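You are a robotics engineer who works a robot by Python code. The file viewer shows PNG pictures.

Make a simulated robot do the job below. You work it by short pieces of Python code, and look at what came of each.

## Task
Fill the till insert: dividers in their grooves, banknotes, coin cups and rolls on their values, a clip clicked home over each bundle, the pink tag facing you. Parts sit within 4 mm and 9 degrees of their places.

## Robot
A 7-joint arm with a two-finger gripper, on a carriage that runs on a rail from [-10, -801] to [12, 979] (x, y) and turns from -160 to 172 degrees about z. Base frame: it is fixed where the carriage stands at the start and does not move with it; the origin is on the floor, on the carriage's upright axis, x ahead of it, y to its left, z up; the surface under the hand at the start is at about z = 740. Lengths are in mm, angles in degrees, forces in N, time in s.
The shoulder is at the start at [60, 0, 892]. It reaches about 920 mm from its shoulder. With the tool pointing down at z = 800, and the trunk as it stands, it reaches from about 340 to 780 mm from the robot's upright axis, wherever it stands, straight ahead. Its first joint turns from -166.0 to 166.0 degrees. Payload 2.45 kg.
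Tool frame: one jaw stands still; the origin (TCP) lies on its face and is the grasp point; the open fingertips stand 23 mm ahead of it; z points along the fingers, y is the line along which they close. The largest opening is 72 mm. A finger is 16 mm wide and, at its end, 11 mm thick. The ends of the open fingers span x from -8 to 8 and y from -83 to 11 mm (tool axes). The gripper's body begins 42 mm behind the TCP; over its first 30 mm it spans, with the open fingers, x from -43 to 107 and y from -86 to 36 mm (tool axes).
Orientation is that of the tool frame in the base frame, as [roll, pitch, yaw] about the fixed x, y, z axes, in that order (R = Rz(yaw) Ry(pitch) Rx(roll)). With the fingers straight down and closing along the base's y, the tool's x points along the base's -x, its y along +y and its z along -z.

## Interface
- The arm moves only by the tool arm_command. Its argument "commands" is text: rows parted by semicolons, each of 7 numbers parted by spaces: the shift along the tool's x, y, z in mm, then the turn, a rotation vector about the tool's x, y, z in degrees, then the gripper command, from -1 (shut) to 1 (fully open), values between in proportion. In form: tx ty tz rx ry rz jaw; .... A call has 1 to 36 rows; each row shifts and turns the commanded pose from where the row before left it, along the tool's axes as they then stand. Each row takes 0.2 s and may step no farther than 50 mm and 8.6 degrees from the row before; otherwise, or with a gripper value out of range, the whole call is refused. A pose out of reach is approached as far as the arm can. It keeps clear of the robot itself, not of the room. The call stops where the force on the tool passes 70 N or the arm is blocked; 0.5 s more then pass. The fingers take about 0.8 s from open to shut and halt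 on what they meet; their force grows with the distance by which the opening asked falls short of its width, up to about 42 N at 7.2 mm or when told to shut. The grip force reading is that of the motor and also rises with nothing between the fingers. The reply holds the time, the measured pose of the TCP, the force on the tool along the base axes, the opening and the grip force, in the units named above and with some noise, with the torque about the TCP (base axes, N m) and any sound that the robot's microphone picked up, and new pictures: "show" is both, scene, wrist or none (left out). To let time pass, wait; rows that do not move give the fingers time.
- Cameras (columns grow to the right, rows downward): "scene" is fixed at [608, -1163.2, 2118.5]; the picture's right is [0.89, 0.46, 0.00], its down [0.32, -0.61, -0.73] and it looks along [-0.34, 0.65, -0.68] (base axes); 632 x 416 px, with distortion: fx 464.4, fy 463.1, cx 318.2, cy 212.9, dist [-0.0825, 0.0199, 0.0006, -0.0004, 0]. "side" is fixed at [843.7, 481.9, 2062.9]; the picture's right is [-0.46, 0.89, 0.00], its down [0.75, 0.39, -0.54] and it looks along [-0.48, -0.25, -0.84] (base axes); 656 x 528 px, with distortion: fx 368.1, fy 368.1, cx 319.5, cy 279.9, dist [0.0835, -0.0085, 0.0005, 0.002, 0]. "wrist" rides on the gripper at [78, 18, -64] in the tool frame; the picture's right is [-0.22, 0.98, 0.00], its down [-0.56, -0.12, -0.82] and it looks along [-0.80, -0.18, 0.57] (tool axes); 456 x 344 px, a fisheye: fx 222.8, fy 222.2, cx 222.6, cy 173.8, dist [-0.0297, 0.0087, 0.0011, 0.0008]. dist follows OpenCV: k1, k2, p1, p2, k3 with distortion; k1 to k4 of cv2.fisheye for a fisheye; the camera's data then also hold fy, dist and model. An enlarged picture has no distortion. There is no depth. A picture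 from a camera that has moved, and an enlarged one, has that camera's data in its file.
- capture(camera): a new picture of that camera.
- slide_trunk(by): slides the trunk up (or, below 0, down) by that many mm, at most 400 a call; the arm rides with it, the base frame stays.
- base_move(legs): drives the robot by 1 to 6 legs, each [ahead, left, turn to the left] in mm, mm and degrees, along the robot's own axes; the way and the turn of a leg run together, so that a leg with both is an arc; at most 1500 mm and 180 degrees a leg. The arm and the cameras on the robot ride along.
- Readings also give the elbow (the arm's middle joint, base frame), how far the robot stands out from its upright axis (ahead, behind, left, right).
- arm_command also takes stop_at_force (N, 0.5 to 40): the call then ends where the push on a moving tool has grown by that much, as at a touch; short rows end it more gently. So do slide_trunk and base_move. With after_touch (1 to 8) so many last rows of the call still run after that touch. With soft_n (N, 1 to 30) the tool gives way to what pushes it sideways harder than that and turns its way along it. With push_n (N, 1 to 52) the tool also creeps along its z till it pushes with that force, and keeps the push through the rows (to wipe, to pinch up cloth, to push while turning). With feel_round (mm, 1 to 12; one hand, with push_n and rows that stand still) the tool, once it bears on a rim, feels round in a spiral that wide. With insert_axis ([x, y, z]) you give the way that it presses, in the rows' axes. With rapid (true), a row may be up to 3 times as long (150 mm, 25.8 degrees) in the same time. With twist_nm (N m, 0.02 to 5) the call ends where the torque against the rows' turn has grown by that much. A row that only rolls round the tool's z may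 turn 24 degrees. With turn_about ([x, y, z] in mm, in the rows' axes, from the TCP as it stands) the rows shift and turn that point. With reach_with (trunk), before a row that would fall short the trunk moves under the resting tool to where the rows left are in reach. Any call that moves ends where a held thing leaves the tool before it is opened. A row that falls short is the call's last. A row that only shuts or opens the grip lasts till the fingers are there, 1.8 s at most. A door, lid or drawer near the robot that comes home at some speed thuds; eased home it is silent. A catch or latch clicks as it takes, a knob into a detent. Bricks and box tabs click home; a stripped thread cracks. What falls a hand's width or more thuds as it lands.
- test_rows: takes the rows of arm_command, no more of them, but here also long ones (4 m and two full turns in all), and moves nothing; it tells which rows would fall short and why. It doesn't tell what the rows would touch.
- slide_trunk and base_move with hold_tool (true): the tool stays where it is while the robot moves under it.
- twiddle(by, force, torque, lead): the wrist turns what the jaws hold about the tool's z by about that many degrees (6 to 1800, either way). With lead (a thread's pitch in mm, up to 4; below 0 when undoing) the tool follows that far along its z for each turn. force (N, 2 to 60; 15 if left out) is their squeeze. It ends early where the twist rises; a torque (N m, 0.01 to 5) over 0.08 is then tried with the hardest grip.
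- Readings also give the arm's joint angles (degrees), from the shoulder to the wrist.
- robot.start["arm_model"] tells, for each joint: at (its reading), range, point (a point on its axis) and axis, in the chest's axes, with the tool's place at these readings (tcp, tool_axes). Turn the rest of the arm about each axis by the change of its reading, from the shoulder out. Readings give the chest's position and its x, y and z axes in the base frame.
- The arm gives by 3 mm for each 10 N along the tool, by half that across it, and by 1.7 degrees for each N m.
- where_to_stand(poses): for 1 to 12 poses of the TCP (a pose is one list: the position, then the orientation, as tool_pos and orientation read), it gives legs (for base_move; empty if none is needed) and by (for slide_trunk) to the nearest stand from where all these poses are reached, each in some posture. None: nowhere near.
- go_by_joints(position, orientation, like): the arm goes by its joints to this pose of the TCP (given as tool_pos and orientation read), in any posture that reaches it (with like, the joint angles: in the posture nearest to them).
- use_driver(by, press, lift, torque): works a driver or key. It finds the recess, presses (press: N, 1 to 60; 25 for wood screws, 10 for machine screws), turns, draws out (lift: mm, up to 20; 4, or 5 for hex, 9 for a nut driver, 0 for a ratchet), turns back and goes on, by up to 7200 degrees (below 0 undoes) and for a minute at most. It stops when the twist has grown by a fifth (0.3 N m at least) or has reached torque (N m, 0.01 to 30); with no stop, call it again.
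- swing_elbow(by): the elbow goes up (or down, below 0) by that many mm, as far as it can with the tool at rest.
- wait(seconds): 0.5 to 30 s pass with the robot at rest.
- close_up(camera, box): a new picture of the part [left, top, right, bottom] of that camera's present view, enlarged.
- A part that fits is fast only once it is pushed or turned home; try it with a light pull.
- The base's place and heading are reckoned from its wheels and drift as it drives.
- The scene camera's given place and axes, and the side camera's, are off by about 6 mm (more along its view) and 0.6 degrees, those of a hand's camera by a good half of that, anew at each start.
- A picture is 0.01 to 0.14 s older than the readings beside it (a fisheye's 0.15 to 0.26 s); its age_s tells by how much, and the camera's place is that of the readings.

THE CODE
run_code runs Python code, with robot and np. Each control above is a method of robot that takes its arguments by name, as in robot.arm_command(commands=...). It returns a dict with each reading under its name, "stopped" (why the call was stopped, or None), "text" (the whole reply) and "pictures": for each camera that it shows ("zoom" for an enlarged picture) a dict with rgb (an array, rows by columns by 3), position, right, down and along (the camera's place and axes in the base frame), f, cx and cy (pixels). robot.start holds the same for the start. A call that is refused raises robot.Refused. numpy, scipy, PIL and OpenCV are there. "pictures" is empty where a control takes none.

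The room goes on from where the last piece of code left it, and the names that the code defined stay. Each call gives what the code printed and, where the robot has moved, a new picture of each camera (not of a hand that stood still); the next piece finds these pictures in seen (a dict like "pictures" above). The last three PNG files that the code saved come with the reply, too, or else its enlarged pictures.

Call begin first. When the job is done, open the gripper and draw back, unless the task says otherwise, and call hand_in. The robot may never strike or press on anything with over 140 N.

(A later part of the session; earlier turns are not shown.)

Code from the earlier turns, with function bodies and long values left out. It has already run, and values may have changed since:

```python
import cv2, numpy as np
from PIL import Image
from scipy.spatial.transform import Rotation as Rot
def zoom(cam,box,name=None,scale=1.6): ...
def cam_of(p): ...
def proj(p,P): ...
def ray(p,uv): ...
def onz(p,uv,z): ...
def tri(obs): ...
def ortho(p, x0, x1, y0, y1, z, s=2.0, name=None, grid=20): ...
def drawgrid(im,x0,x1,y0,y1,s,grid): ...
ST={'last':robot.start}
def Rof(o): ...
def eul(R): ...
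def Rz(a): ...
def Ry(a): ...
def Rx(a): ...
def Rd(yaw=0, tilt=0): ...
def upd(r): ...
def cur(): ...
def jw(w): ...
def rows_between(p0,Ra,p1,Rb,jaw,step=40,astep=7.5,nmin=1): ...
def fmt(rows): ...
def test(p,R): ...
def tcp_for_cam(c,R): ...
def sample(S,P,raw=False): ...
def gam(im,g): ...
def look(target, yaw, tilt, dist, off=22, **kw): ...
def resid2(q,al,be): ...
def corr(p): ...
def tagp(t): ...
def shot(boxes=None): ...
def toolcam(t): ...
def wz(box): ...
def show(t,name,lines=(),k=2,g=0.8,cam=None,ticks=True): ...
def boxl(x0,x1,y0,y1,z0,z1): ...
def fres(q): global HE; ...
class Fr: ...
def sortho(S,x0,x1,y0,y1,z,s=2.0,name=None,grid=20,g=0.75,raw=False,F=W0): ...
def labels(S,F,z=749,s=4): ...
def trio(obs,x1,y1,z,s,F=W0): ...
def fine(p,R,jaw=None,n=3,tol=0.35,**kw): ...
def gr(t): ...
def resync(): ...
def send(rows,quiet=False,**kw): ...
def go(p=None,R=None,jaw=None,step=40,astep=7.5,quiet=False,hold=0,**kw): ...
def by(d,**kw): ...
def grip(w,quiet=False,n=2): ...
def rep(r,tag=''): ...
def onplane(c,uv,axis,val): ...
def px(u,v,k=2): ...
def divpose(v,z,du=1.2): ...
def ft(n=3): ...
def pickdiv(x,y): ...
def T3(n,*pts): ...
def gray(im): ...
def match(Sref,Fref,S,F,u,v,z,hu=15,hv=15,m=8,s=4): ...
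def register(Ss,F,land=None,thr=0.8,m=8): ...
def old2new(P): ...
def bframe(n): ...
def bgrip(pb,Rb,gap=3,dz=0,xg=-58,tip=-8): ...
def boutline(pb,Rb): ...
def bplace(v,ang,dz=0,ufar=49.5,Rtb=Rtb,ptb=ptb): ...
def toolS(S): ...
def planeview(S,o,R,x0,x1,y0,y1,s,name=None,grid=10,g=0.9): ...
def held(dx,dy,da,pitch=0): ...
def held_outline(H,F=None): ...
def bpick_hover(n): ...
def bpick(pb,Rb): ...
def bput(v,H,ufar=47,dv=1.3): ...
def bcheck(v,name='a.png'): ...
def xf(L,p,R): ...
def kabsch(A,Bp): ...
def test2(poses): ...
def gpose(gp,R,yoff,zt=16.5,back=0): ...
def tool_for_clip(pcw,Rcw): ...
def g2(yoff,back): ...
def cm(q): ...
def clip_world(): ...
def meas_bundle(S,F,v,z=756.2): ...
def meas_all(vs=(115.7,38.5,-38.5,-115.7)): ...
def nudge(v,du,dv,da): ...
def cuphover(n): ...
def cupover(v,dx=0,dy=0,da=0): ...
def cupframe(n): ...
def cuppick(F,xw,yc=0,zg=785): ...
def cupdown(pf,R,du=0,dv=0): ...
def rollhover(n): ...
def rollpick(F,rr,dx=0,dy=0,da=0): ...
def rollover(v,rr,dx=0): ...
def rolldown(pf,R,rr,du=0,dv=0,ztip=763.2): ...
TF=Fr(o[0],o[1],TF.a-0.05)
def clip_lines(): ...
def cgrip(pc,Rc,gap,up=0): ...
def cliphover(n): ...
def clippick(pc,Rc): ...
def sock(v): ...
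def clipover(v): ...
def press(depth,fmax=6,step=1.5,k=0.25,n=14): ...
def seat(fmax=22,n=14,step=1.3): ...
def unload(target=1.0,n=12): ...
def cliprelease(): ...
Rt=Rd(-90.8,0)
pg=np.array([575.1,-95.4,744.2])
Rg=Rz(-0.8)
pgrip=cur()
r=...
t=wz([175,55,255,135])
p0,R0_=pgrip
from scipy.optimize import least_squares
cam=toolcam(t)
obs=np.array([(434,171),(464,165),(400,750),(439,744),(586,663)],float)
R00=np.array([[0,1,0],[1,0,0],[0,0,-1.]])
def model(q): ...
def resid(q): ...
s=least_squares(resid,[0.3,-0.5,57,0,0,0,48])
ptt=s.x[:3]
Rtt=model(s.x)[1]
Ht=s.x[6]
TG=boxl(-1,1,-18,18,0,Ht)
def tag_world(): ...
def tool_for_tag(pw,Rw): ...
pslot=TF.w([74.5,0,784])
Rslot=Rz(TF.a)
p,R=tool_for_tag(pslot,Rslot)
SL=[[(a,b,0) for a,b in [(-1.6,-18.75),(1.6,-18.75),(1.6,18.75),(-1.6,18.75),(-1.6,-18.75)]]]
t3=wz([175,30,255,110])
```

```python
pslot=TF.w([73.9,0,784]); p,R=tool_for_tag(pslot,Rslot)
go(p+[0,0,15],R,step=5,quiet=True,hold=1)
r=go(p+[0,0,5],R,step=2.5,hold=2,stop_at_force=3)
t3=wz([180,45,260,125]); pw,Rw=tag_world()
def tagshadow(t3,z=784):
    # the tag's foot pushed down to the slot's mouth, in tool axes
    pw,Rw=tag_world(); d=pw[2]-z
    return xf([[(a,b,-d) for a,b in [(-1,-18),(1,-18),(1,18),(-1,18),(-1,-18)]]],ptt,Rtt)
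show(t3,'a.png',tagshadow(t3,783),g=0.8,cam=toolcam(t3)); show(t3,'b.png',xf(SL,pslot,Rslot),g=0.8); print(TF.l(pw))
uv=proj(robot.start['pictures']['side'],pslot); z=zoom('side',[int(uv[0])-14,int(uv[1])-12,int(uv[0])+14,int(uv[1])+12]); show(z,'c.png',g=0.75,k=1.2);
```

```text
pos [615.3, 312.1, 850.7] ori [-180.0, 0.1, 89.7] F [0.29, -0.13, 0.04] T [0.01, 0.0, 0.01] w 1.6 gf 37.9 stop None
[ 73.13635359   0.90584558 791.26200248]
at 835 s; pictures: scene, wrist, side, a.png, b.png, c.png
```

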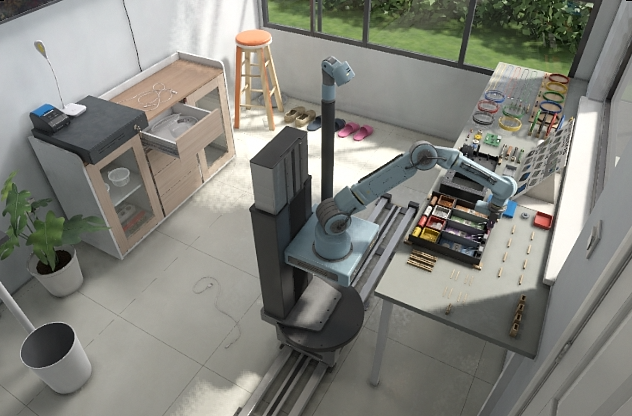

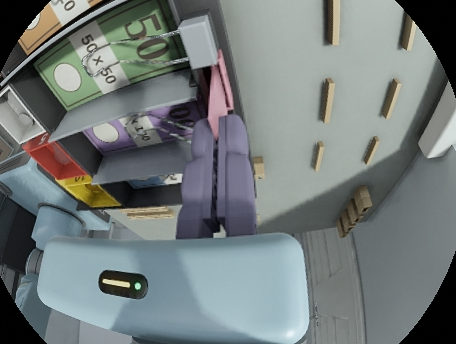

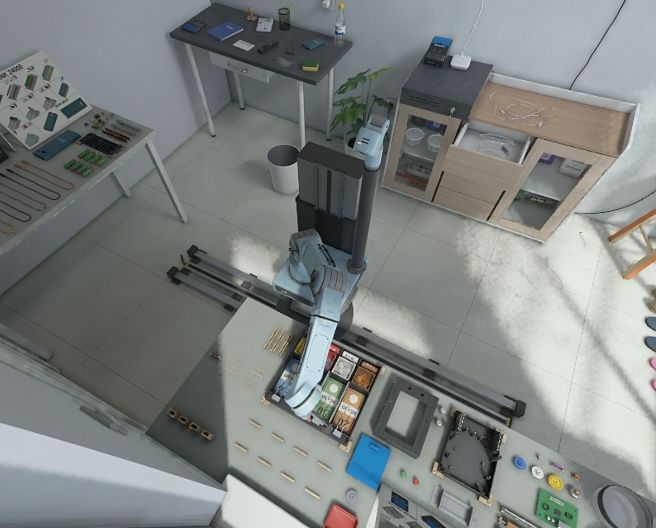

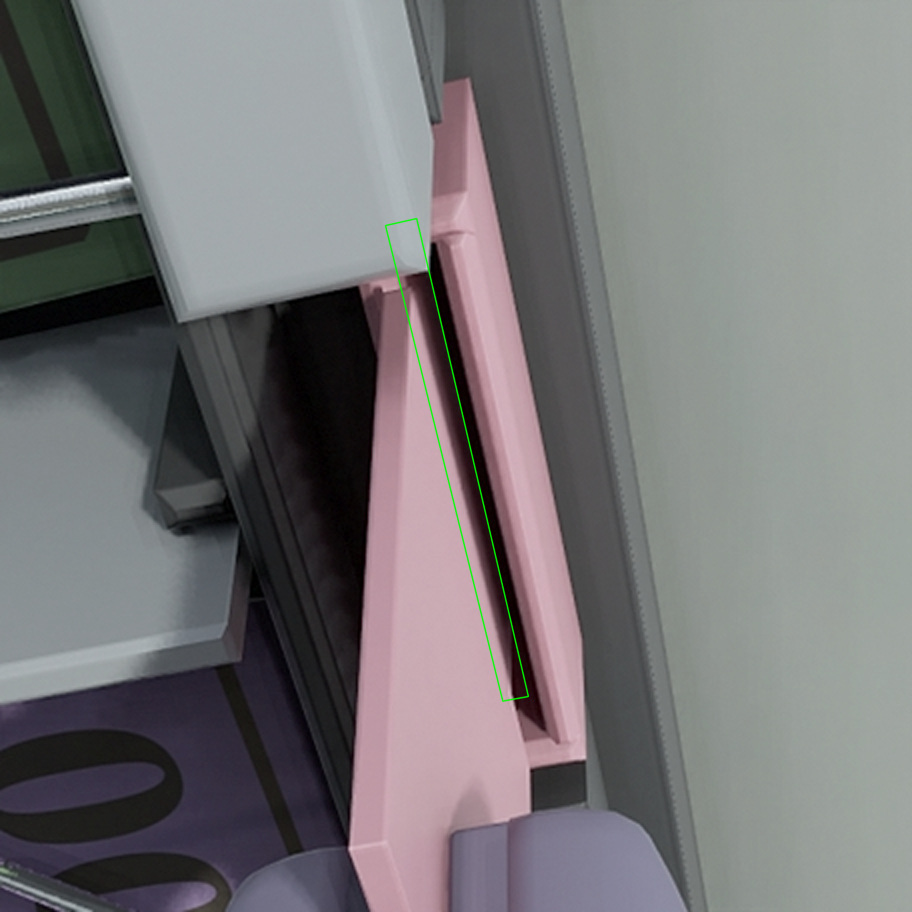

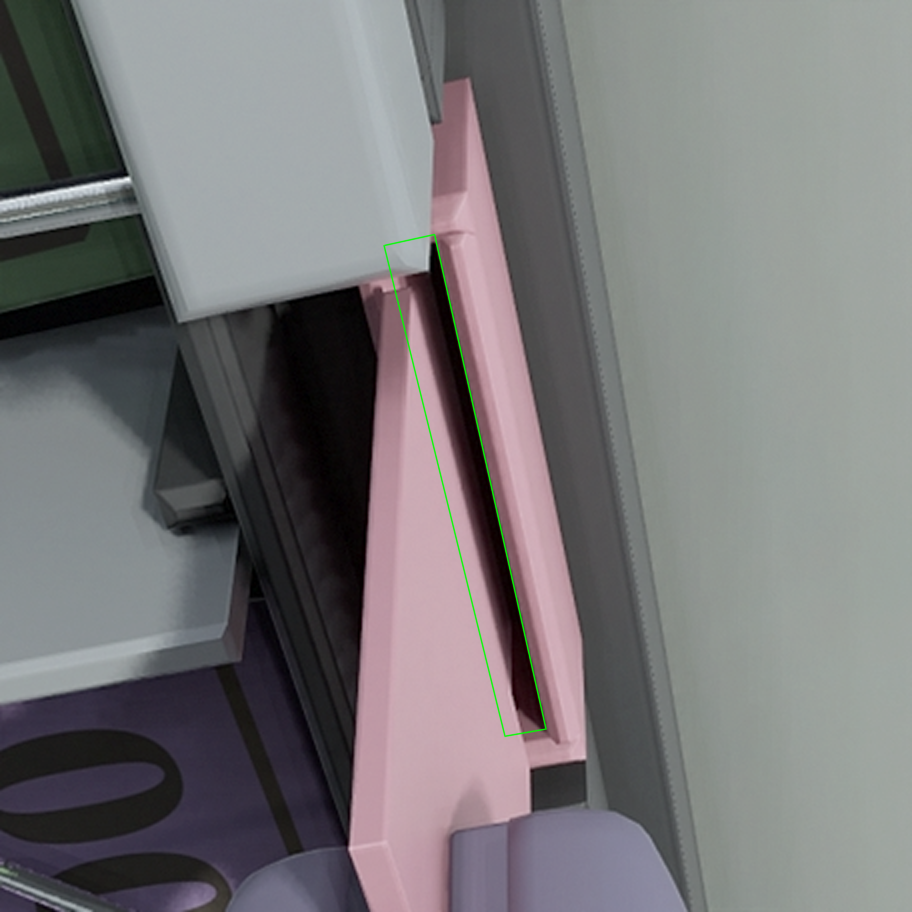

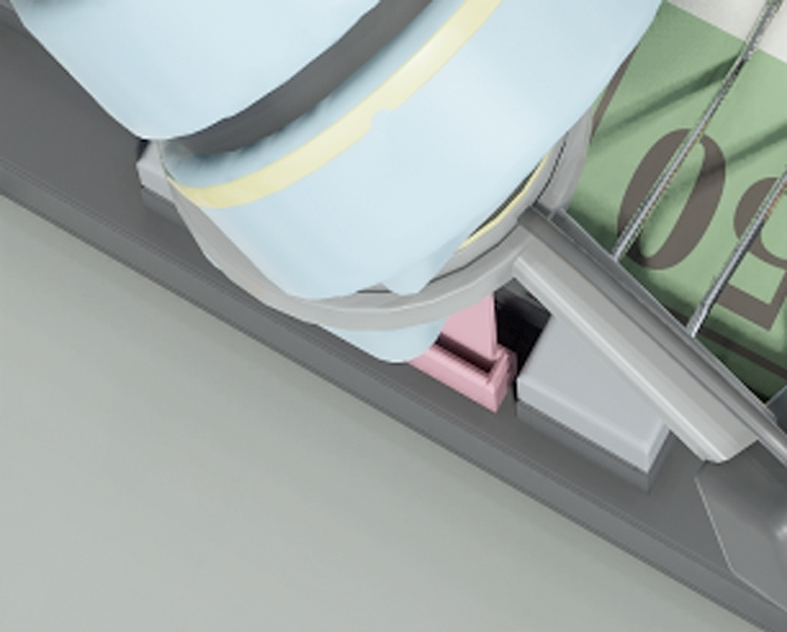

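```python
r=by([0.7,-0.9,-3],step=1.5,hold=2,quiet=True)
def feed(depth,fmax=2.5,step=1.5,k=0.25,n=14):
    z0=ST['p'][2]
    for i in range(n):
        F=np.array(ST['last'].get('mean force',ST['last']['contact_force'])); print(F,ST['last']['ft_torque'],TF.l(tag_world()[0]).round(1),(ST['p']-cur()[0]).round(1))
        d=np.clip(np.array([k*F[0],k*F[1],0]),-0.8,0.8)
        if F[2]<fmax: d[2]=-step
        elif np.hypot(F[0],F[1])<1: break
        if z0-ST['p'][2]>depth: break
        r=by(d,quiet=True,hold=3)
feed(7)
t3=wz([180,45,260,125]); show(t3,'a.png',g=0.8);
z=zoom('side',[int(uv[0])-14,int(uv[1])-12,int(uv[0])+14,int(uv[1])+12]); show(z,'c.png',g=0.75,k=1.2);
```

```text
[ 0.36  0.09 -0.38] [0.02, 0.0, -0.03] [ 74.3  -1.  786.7] [0.2 0.2 0. ]
[0.04 0.06 0.13] [0.01, 0.05, 0.05] [ 73.5  -0.8 784.7] [ 1.1 -0.   0.5]
[ 0.04  0.25 -0.11] [0.02, 0.02, 0.0] [ 73.9  -1.5 783.5] [0.7 0.7 0.2]
[ 0.01  0.17 -0.01] [0.04, -0.01, 0.01] [ 74.4  -0.9 783.3] [ 0.2  0.2 -1.1]
[0.06 0.28 0.04] [-0.02, 0.01, -0.01] [ 74.2  -1.6 781.6] [ 0.4  0.9 -0.9]
[-0.04  0.31 -0.28] [0.01, 0.0, -0.04] [ 74.7  -1.3 778.9] [-0.1  0.7  0.3]
at 841 s; pictures: scene, wrist, side, a.png, c.png
```

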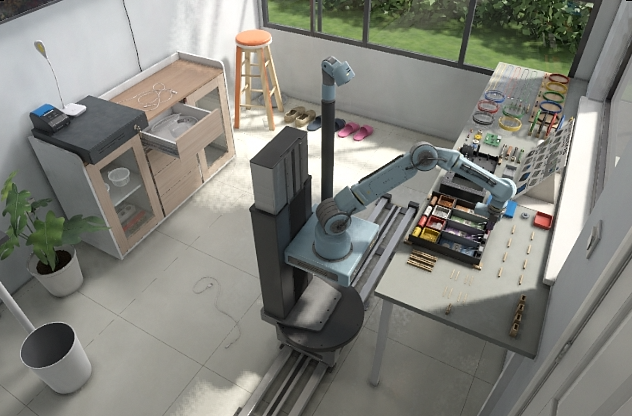

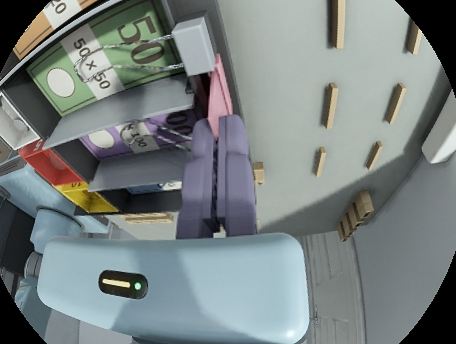

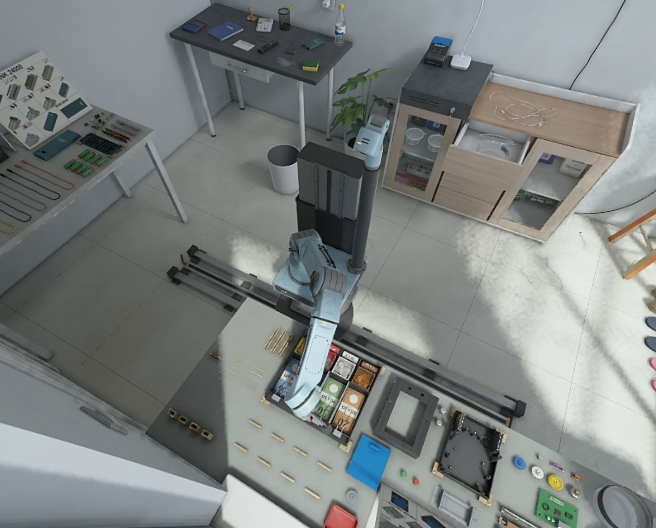

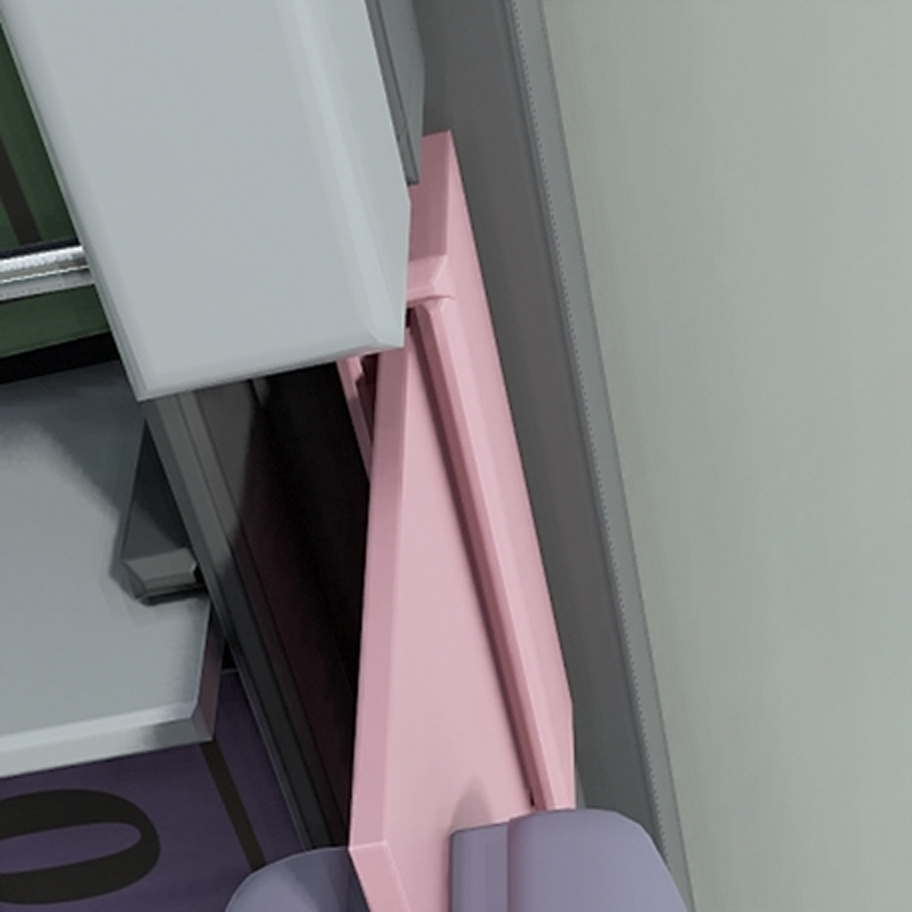

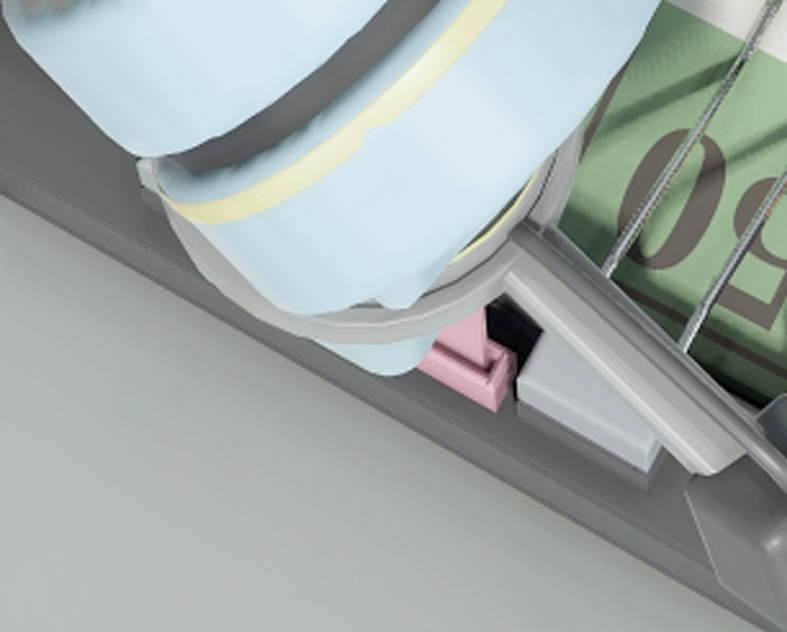

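```python
by([0,0.3,-1.5],hold=3,quiet=True)
feed(16,fmax=2.5)
t3=wz([180,55,260,135]); show(t3,'a.png',g=0.8);
```

```text
[-0.17 -0.09  0.05] [0.01, -0.03, 0.01] [ 73.8   0.  778.7] [ 0.7 -0.3 -1. ]
[ 0.34  0.07 -0.08] [-0.01, -0.02, 0.01] [ 74.3  -0.4 776.4] [ 0.3  0.  -0.2]
[-0.08  0.15 -0.11] [-0.01, -0.02, -0.01] [ 73.7  -0.1 774. ] [ 0.8 -0.2  0.7]
[ 0.23 -0.2  -0.05] [-0.01, 0.01, 0.01] [ 74.3  -0.8 772.4] [0.3 0.5 0.8]
[ 0.26 -0.11  0.06] [-0.01, -0.01, 0.0] [ 74.7  -1.2 771.7] [-0.   0.9  0. ]
[-1.25 -0.07  0.56] [0.01, 0.07, -0.07] [ 73.5   0.2 769.6] [ 1.  -0.6  0.6]
[-1.89  0.7   2.24] [0.03, 0.09, -0.04] [ 74.4  -0.9 769.8] [-0.1  0.6 -1.1]
[-1.2   1.16  6.64] [0.04, 0.08, -0.02] [ 74.4  -0.9 769.8] [-0.4  0.8 -2.6]
[-0.85 -1.05  6.56] [0.02, 0.03, 0.0] [ 74.3  -0.9 769.8] [-0.5  1.  -2.6]
[-0.67 -0.5   5.97] [0.0, 0.03, 0.02] [ 74.3  -0.9 769.8] [-0.8  0.7 -2.6]
at 850 s; pictures: scene, wrist, side, a.png
```

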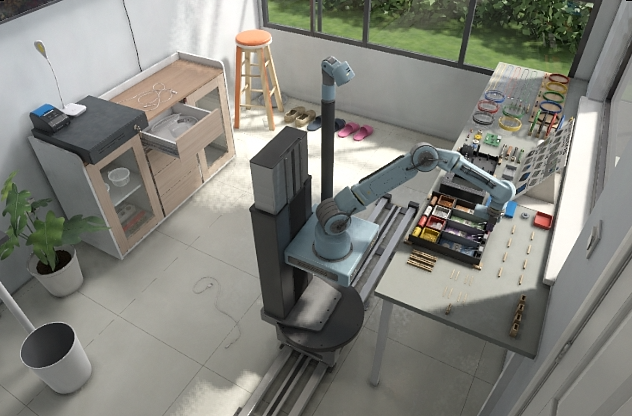

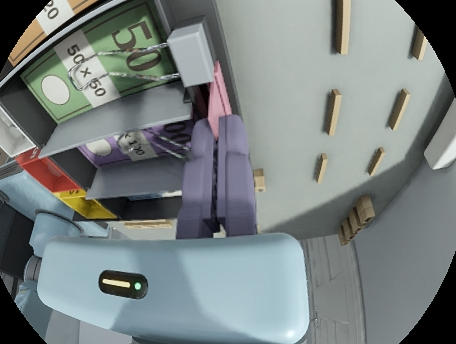

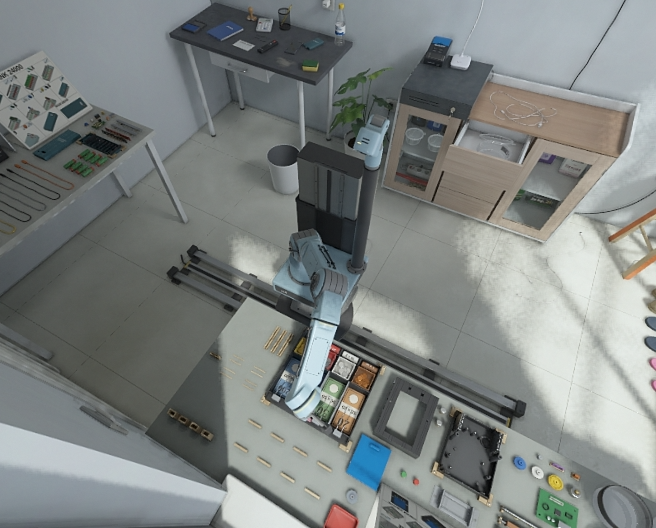

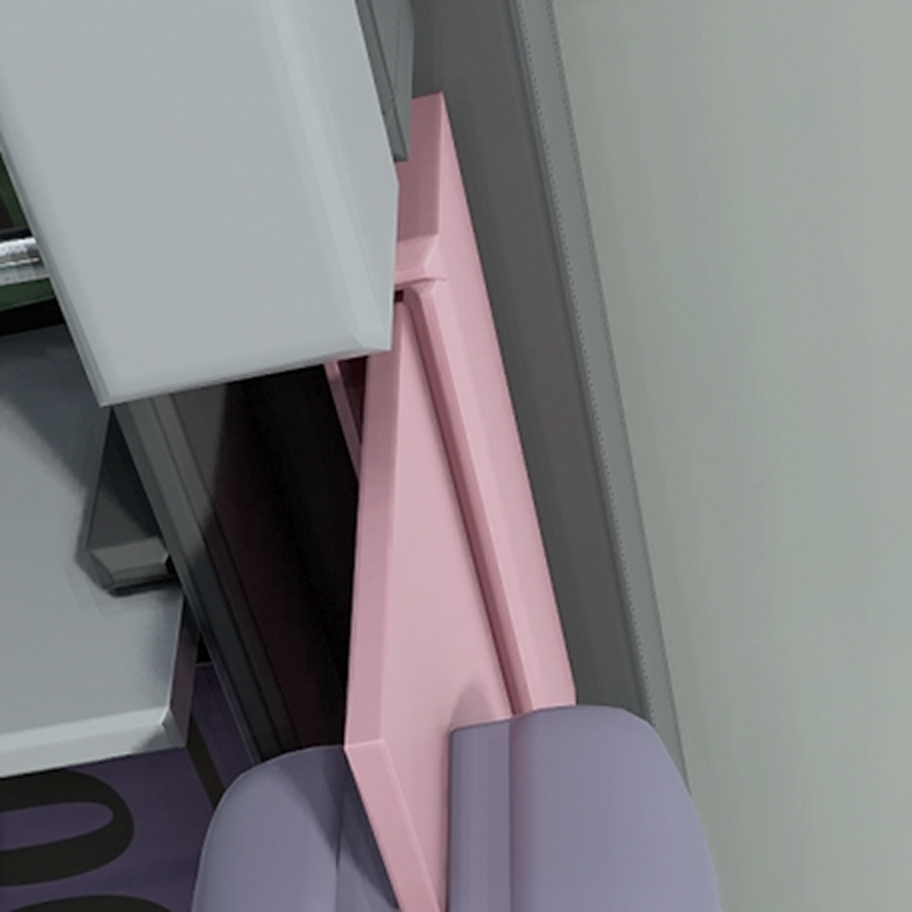

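```python
r=by([0.4,-0.3,2.2],hold=3,quiet=True); print(r['mean force'],TF.l(tag_world()[0]).round(1))
r=grip(10,n=3)
r=by([2.5,0,0],step=1.3,hold=1,quiet=True)
r=by([0,0,25],step=4,hold=1,stop_at_force=3)
if not r['stopped']:
    r=by([0,0,30],step=10,hold=2)
t3=wz([175,30,265,120]); show(t3,'a.png',xf(TG,TF.w([74.2,-0.5,769.8]),Rslot),g=0.8);
z=zoom('side',[int(uv[0])-14,int(uv[1])-12,int(uv[0])+14,int(uv[1])+12]); show(z,'c.png',g=0.75,k=1.2);
```

```text
[0.43, 0.62, 2.72] [ 73.9  -1.7 770.8]
 pos [616.4, 309.7, 828.7] ori [179.9, 0.0, 89.7] F [0.49, -0.21, 0.69] T [0.03, -0.04, -0.01] w 9.9 gf 0.0 stop None
 pos [617.7, 309.9, 854.6] ori [179.9, 0.0, 89.7] F [0.5, 0.2, 0.8] T [0.03, -0.03, -0.01] w 9.9 gf 0.1 stop None
 pos [618.5, 310.4, 882.7] ori [179.9, 0.0, 89.7] F [0.19, 0.03, 0.74] T [0.04, 0.0, -0.07] w 9.9 gf 0.1 stop None
at 855 s; pictures: scene, wrist, side, a.png, c.png
```

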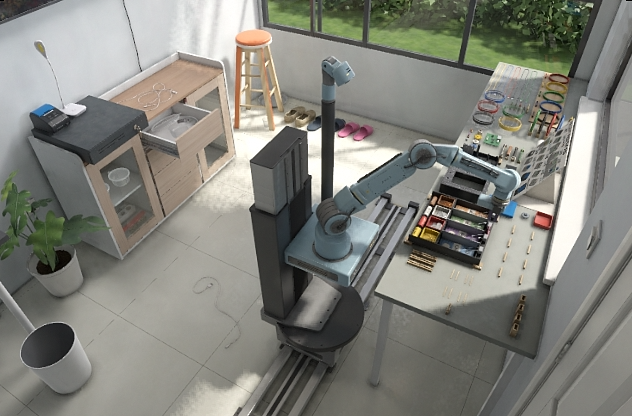

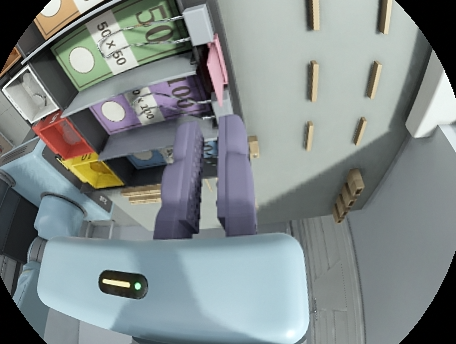

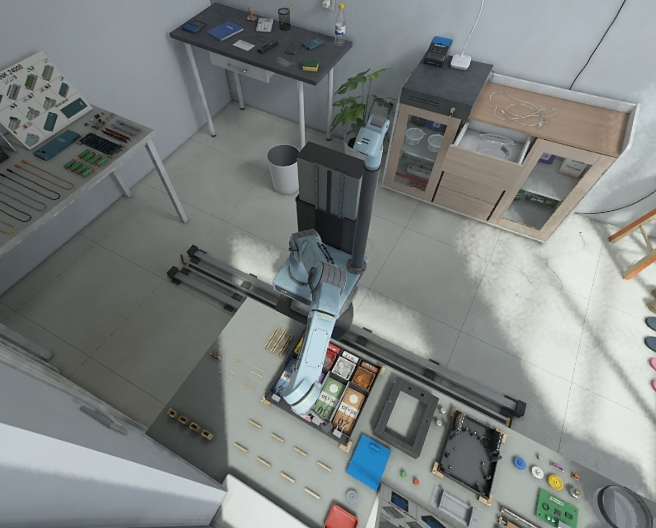

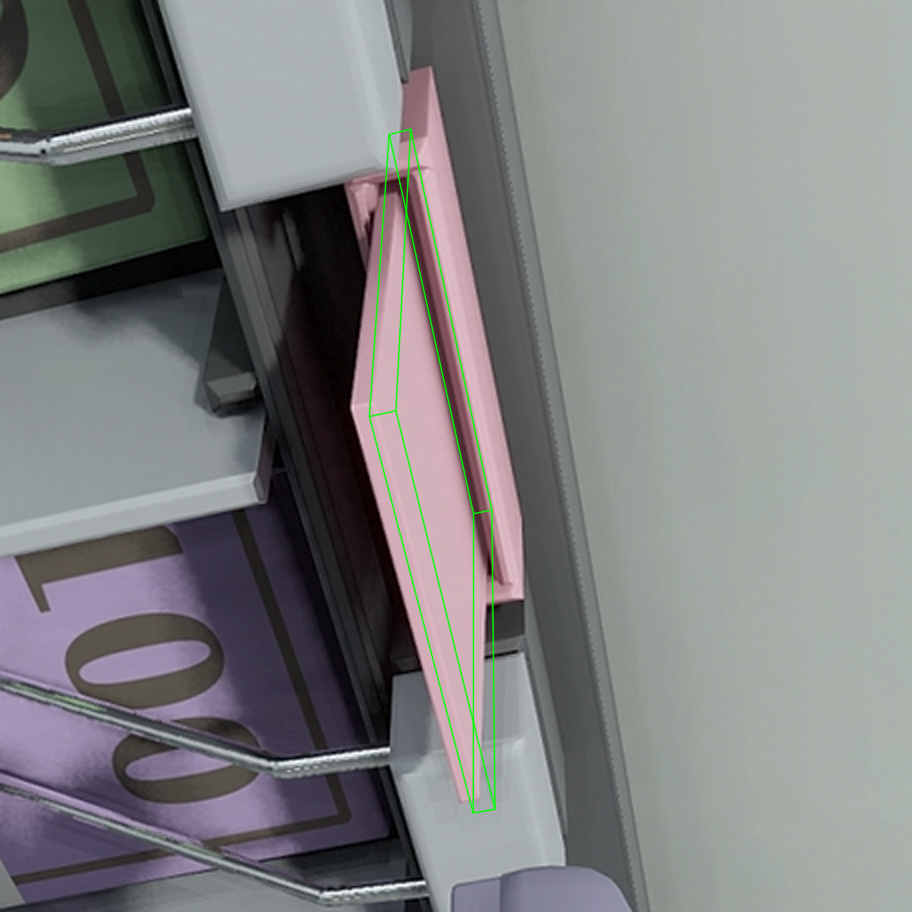

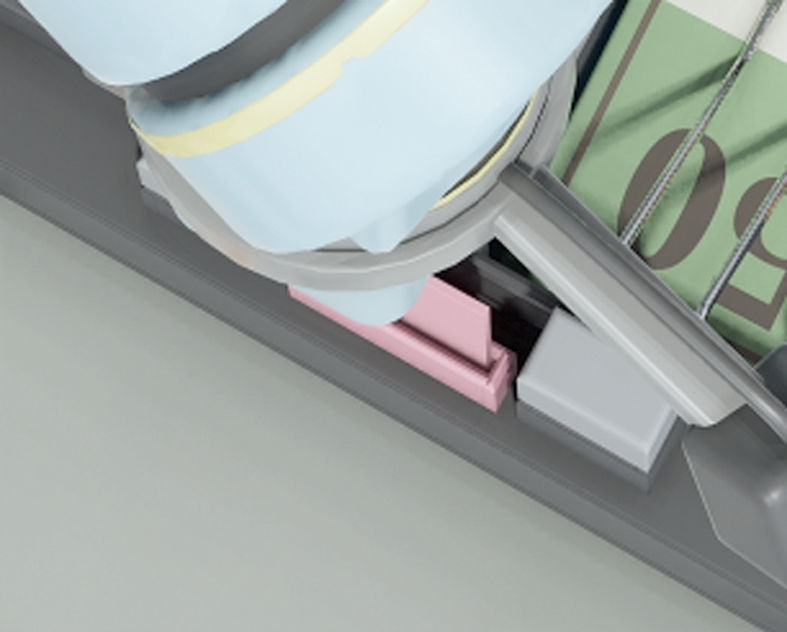

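```python
by([0,0,60],quiet=True)
p,R=look(TF.w([-20,0,760]),0,-25,270,off=24); print(p)
test2([([580,312,960],Rd(0,0)),(p,R)])
go([580,312,960],Rd(0,0),jaw=1,quiet=True)
go(p,R,hold=2)
SF=shot()
sortho(SF,-185,95,-170,170,756.2,3.2,'a.png',0,F=TF,g=0.8);
```

```text
[539.56056735 325.78808569 935.98217969]
5 every row is in reach
 pos [540.8, 325.9, 936.1] ori [179.6, -25.0, 179.7] F [-0.17, 0.12, -0.22] T [0.01, -0.02, 0.0] w 71.9 gf 0.0 stop None
at 860 s; pictures: scene, wrist, side, a.png
```

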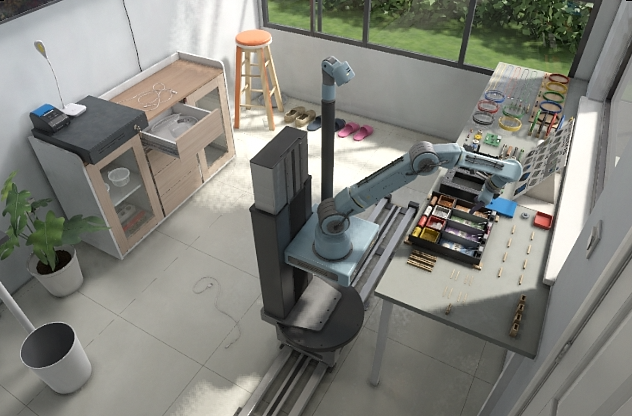

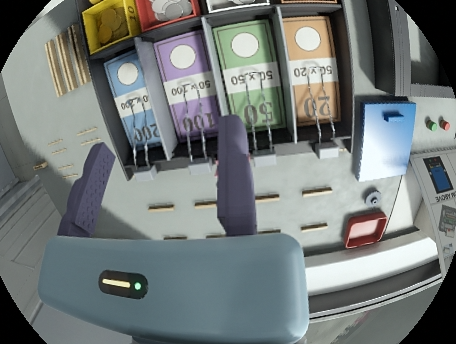

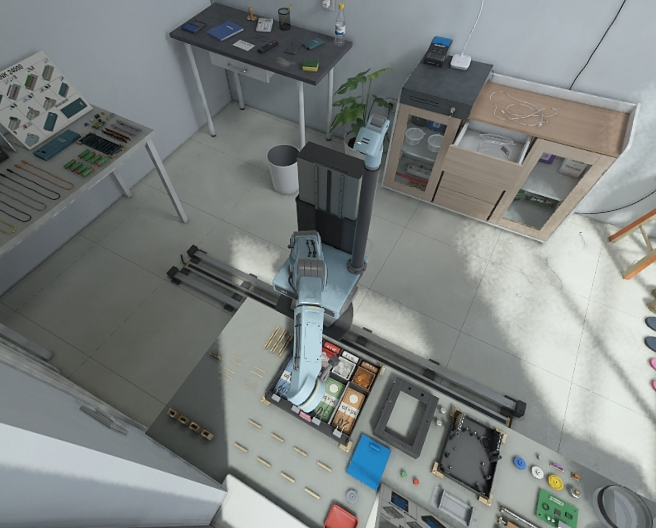

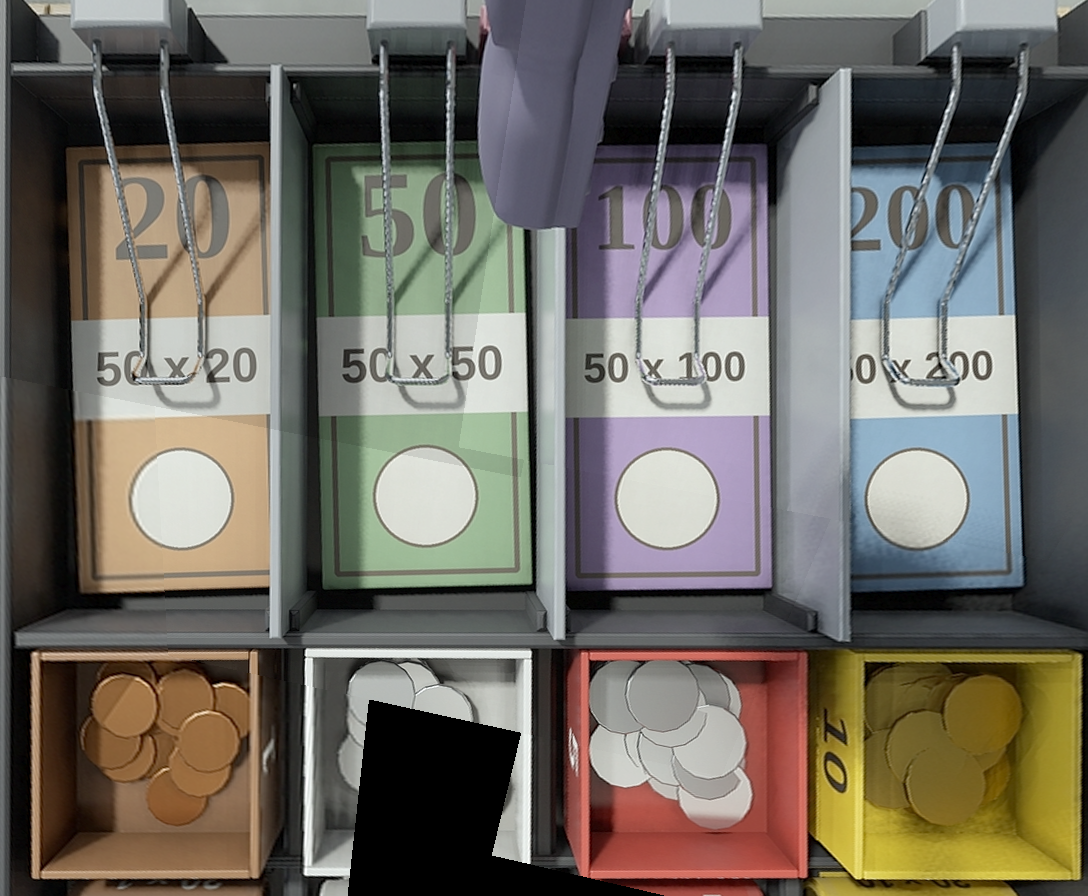

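```python
for v in (115.5,38.5,-38.5,-115.5): print(v,meas_bundle(SF,TF,v))
p,R=look(TF.w([-70,0,770]),0,0,290,off=27); print(p)
test2([(p,R)])
go(p,R,hold=2)
SG=shot()
c=SG['base']; Image.fromarray(cv2.resize(gam(c['rgb'],0.8)[::-1,::-1],None,fx=2.4,fy=2.4,interpolation=cv2.INTER_CUBIC)).save('b.png')
sortho(SG,-225,130,-175,175,770,2.8,'a.png',0,F=TF,g=0.8);
```

```text
115.5 [-0.4 -0.8  2.  -0.4]
38.5 [ 0.6 -0.3  1.3  0.3]
-38.5 [-0.3  0.7  0.7 -0.4]
-115.5 [-0.4  0.2  1.7 -0.4]
[416.35393537 325.93221718 961.73391656]
2 every row is in reach
 pos [415.7, 323.7, 961.4] ori [179.9, -0.3, 179.9] F [-0.29, -0.15, -0.26] T [0.03, 0.03, 0.01] w 71.9 gf 0.0 stop None
at 862 s; pictures: scene, wrist, side, b.png, a.png
```

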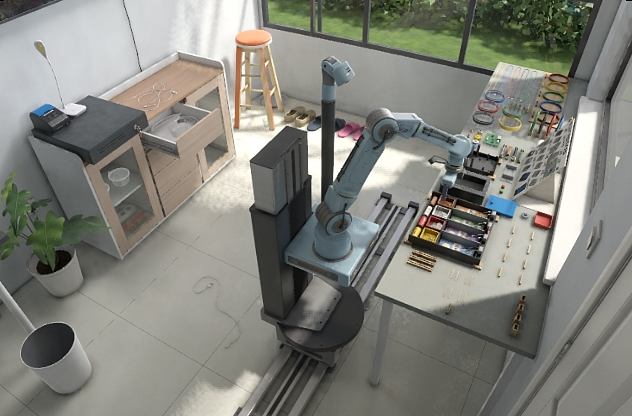

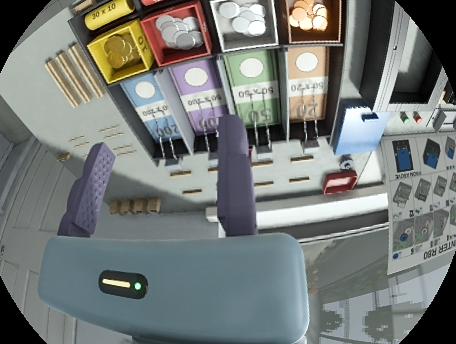

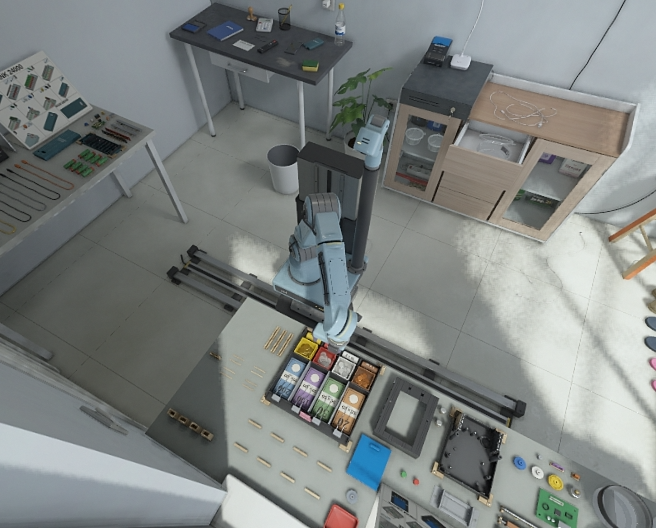

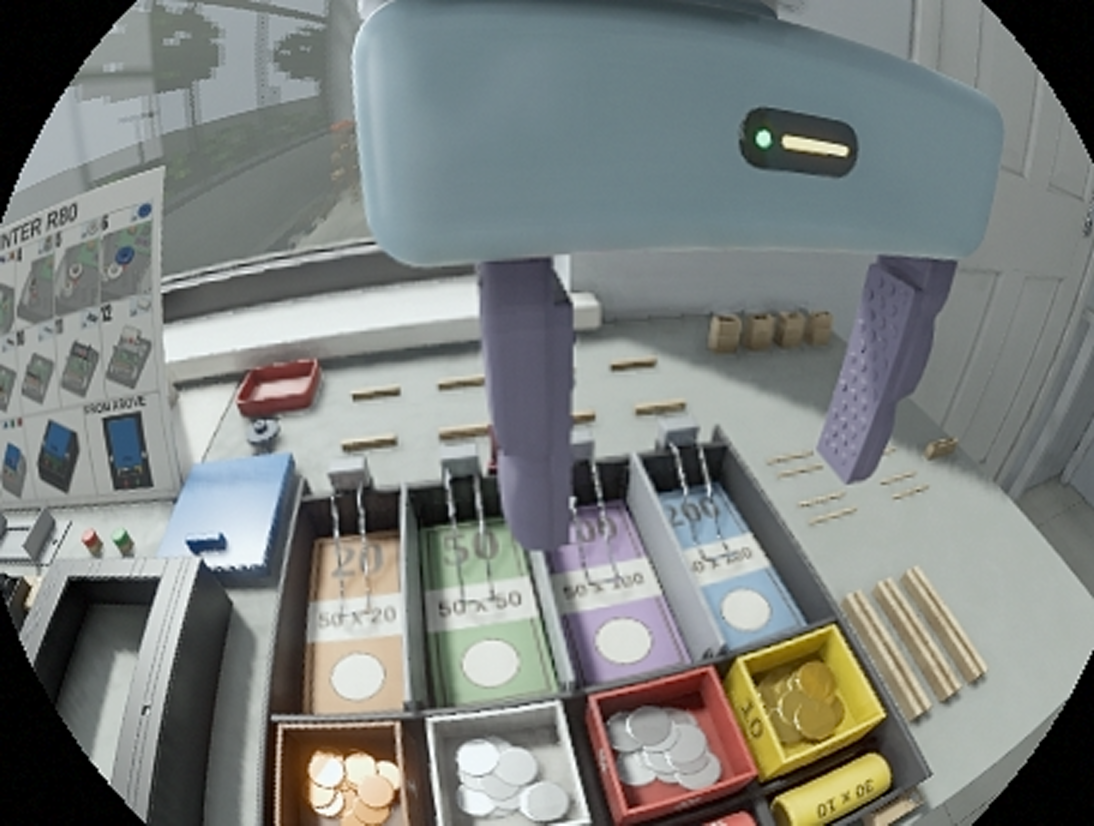

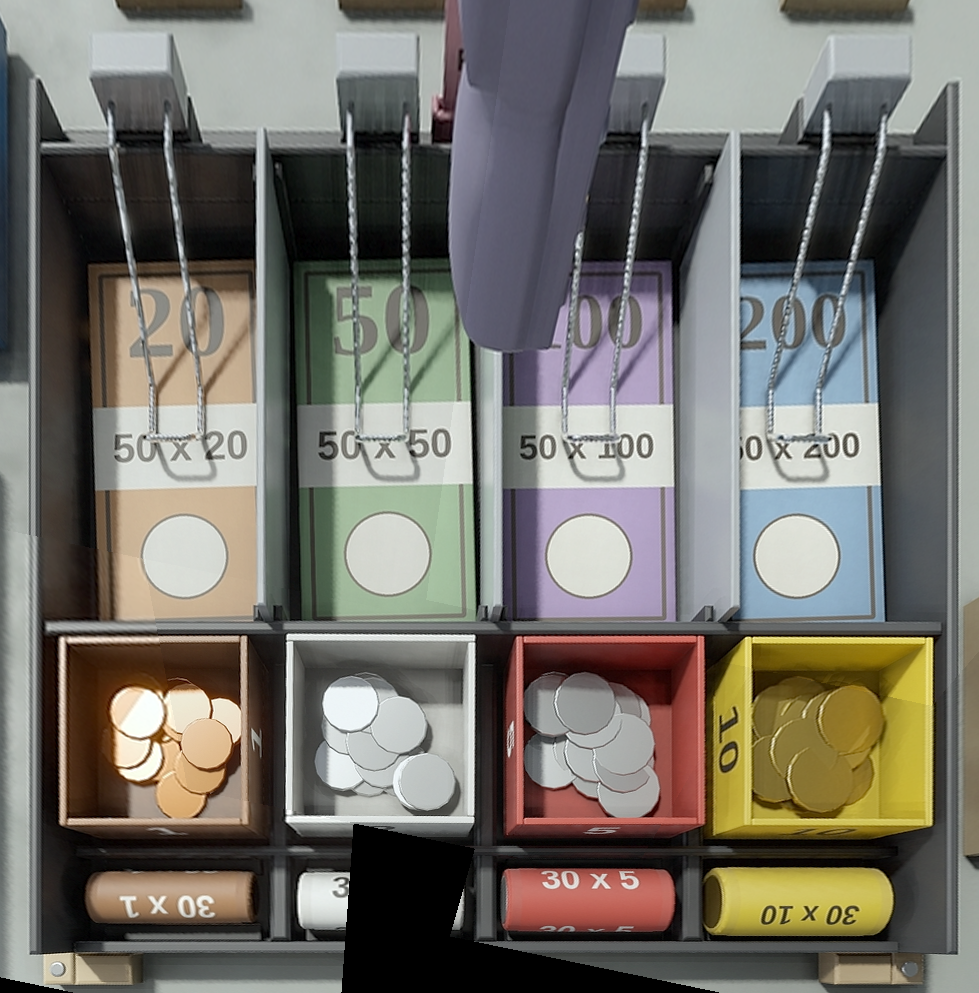

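```python
go([420,375,965],Rd(0,0),hold=2)
c=tagp(robot.capture(camera='wrist')['pictures']['wrist']); uv=proj(corr(c),TF.w([74,0,800])); print(uv)
t=wz([uv[0]-32,uv[1]-32,uv[0]+32,uv[1]+32]); Image.fromarray(cv2.resize(gam(t['rgb'],0.8)[::-1,::-1],None,fx=1.8,fy=1.8,interpolation=cv2.INTER_CUBIC)).save('a.png')
go([400,40,1010],Rd(0,0),jaw=1,hold=2)
robot.wait(seconds=2)
z=zoom('side',[255,320,395,460],'b.png',1.7)
z=zoom('scene',[370,170,570,360],'c.png',1.7)
```

```text
pos [420.7, 375.2, 965.5] ori [-180.0, -0.3, 179.9] F [0.05, 0.34, 0.09] T [-0.01, 0.01, 0.0] w 71.9 gf 0.3 stop None
[209.93090768 159.59876814]
 pos [401.0, 39.7, 1012.4] ori [179.8, -0.1, -180.0] F [-0.36, -0.63, 0.23] T [-0.03, 0.02, -0.02] w 71.9 gf 0.1 stop None
at 867 s; pictures: scene, wrist, side, a.png, b.png, c.png
```

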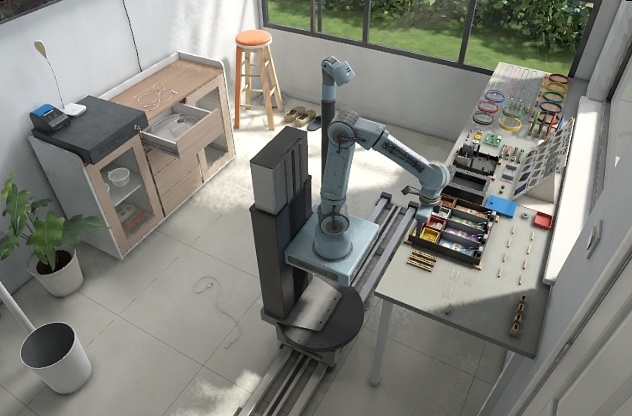

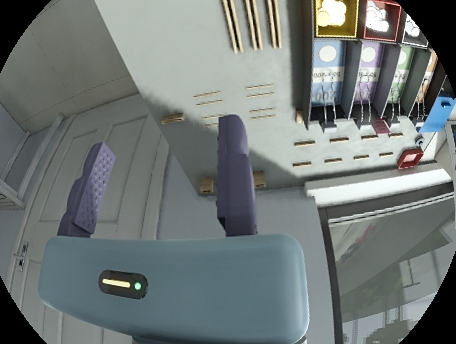

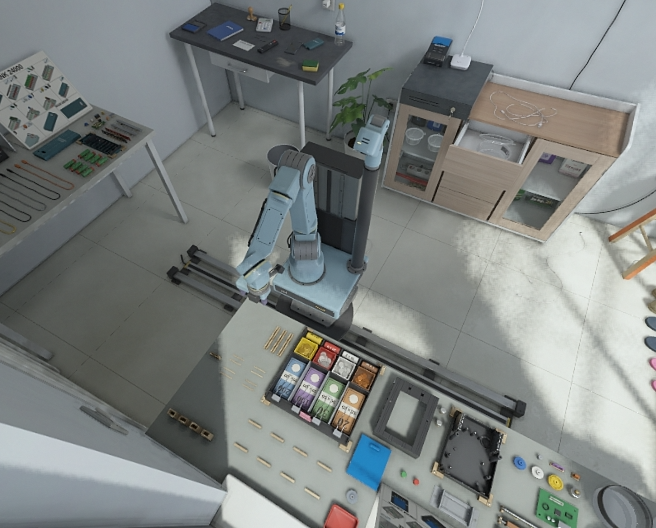

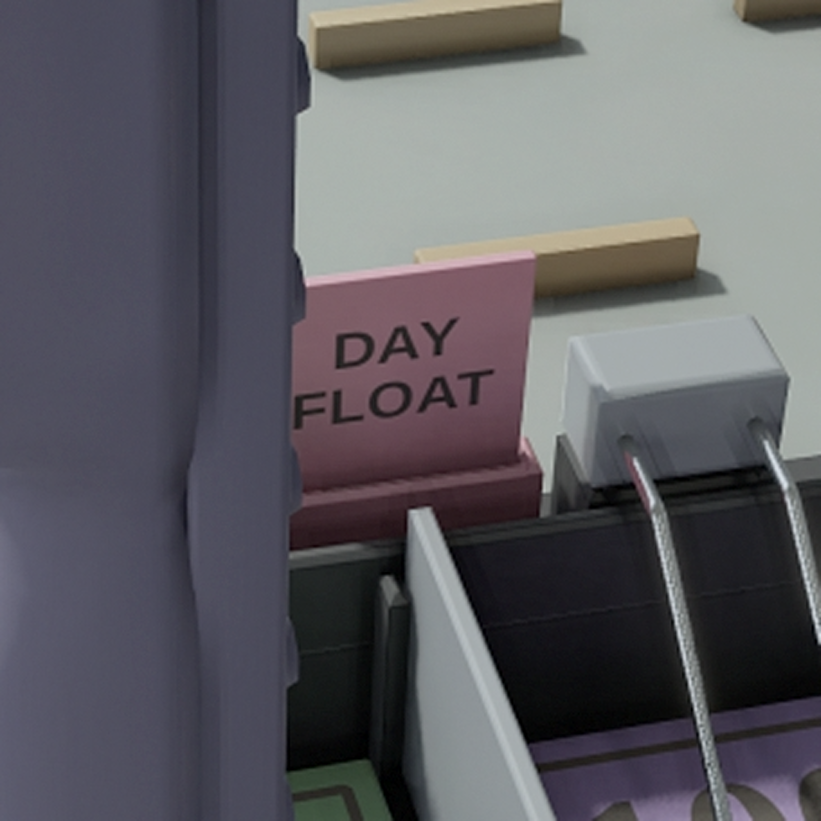

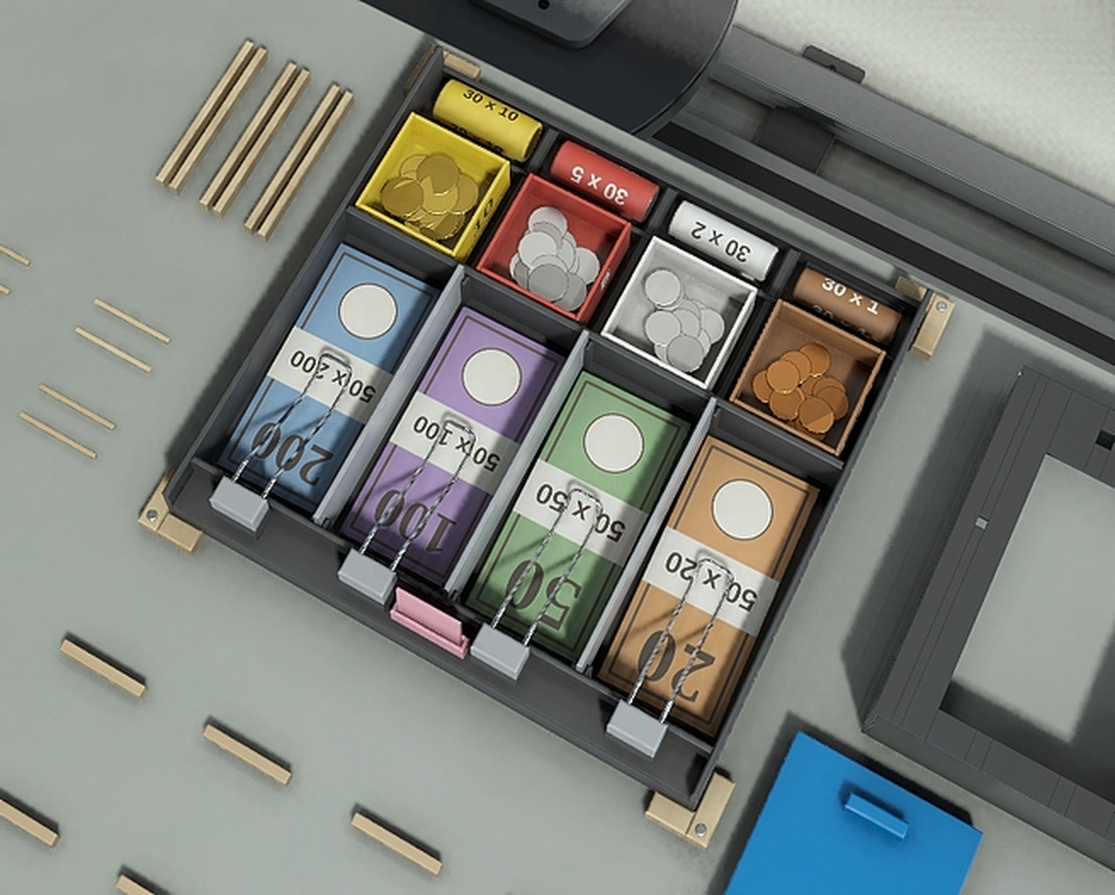

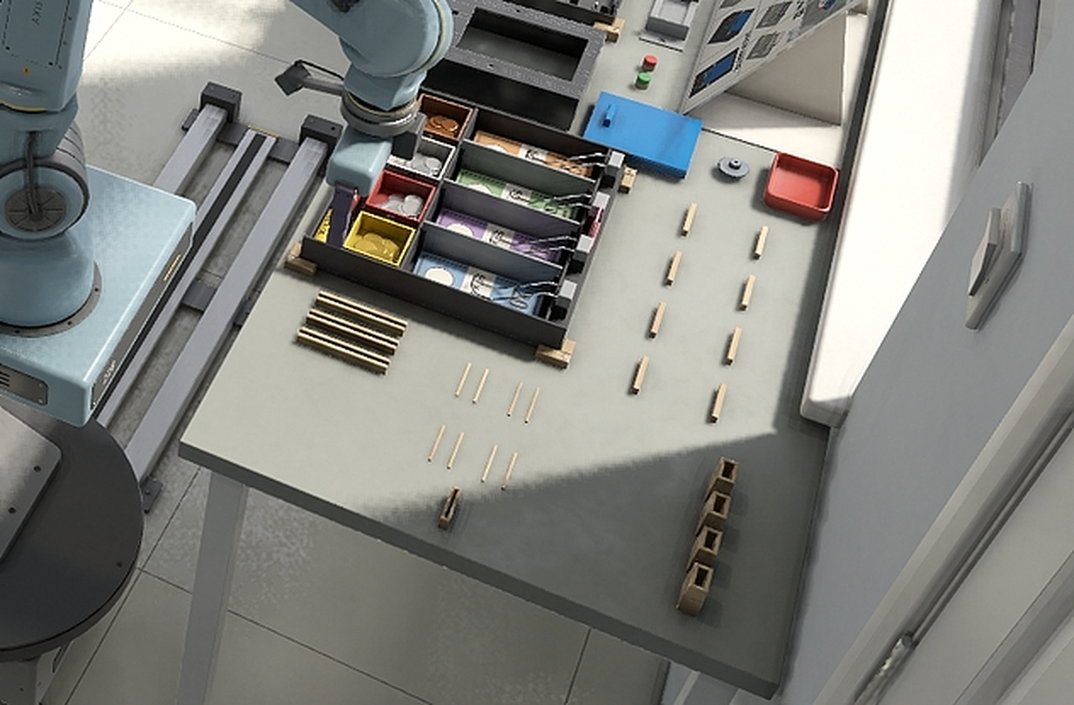

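Request:
hand_in()

```text
Handed in.
```

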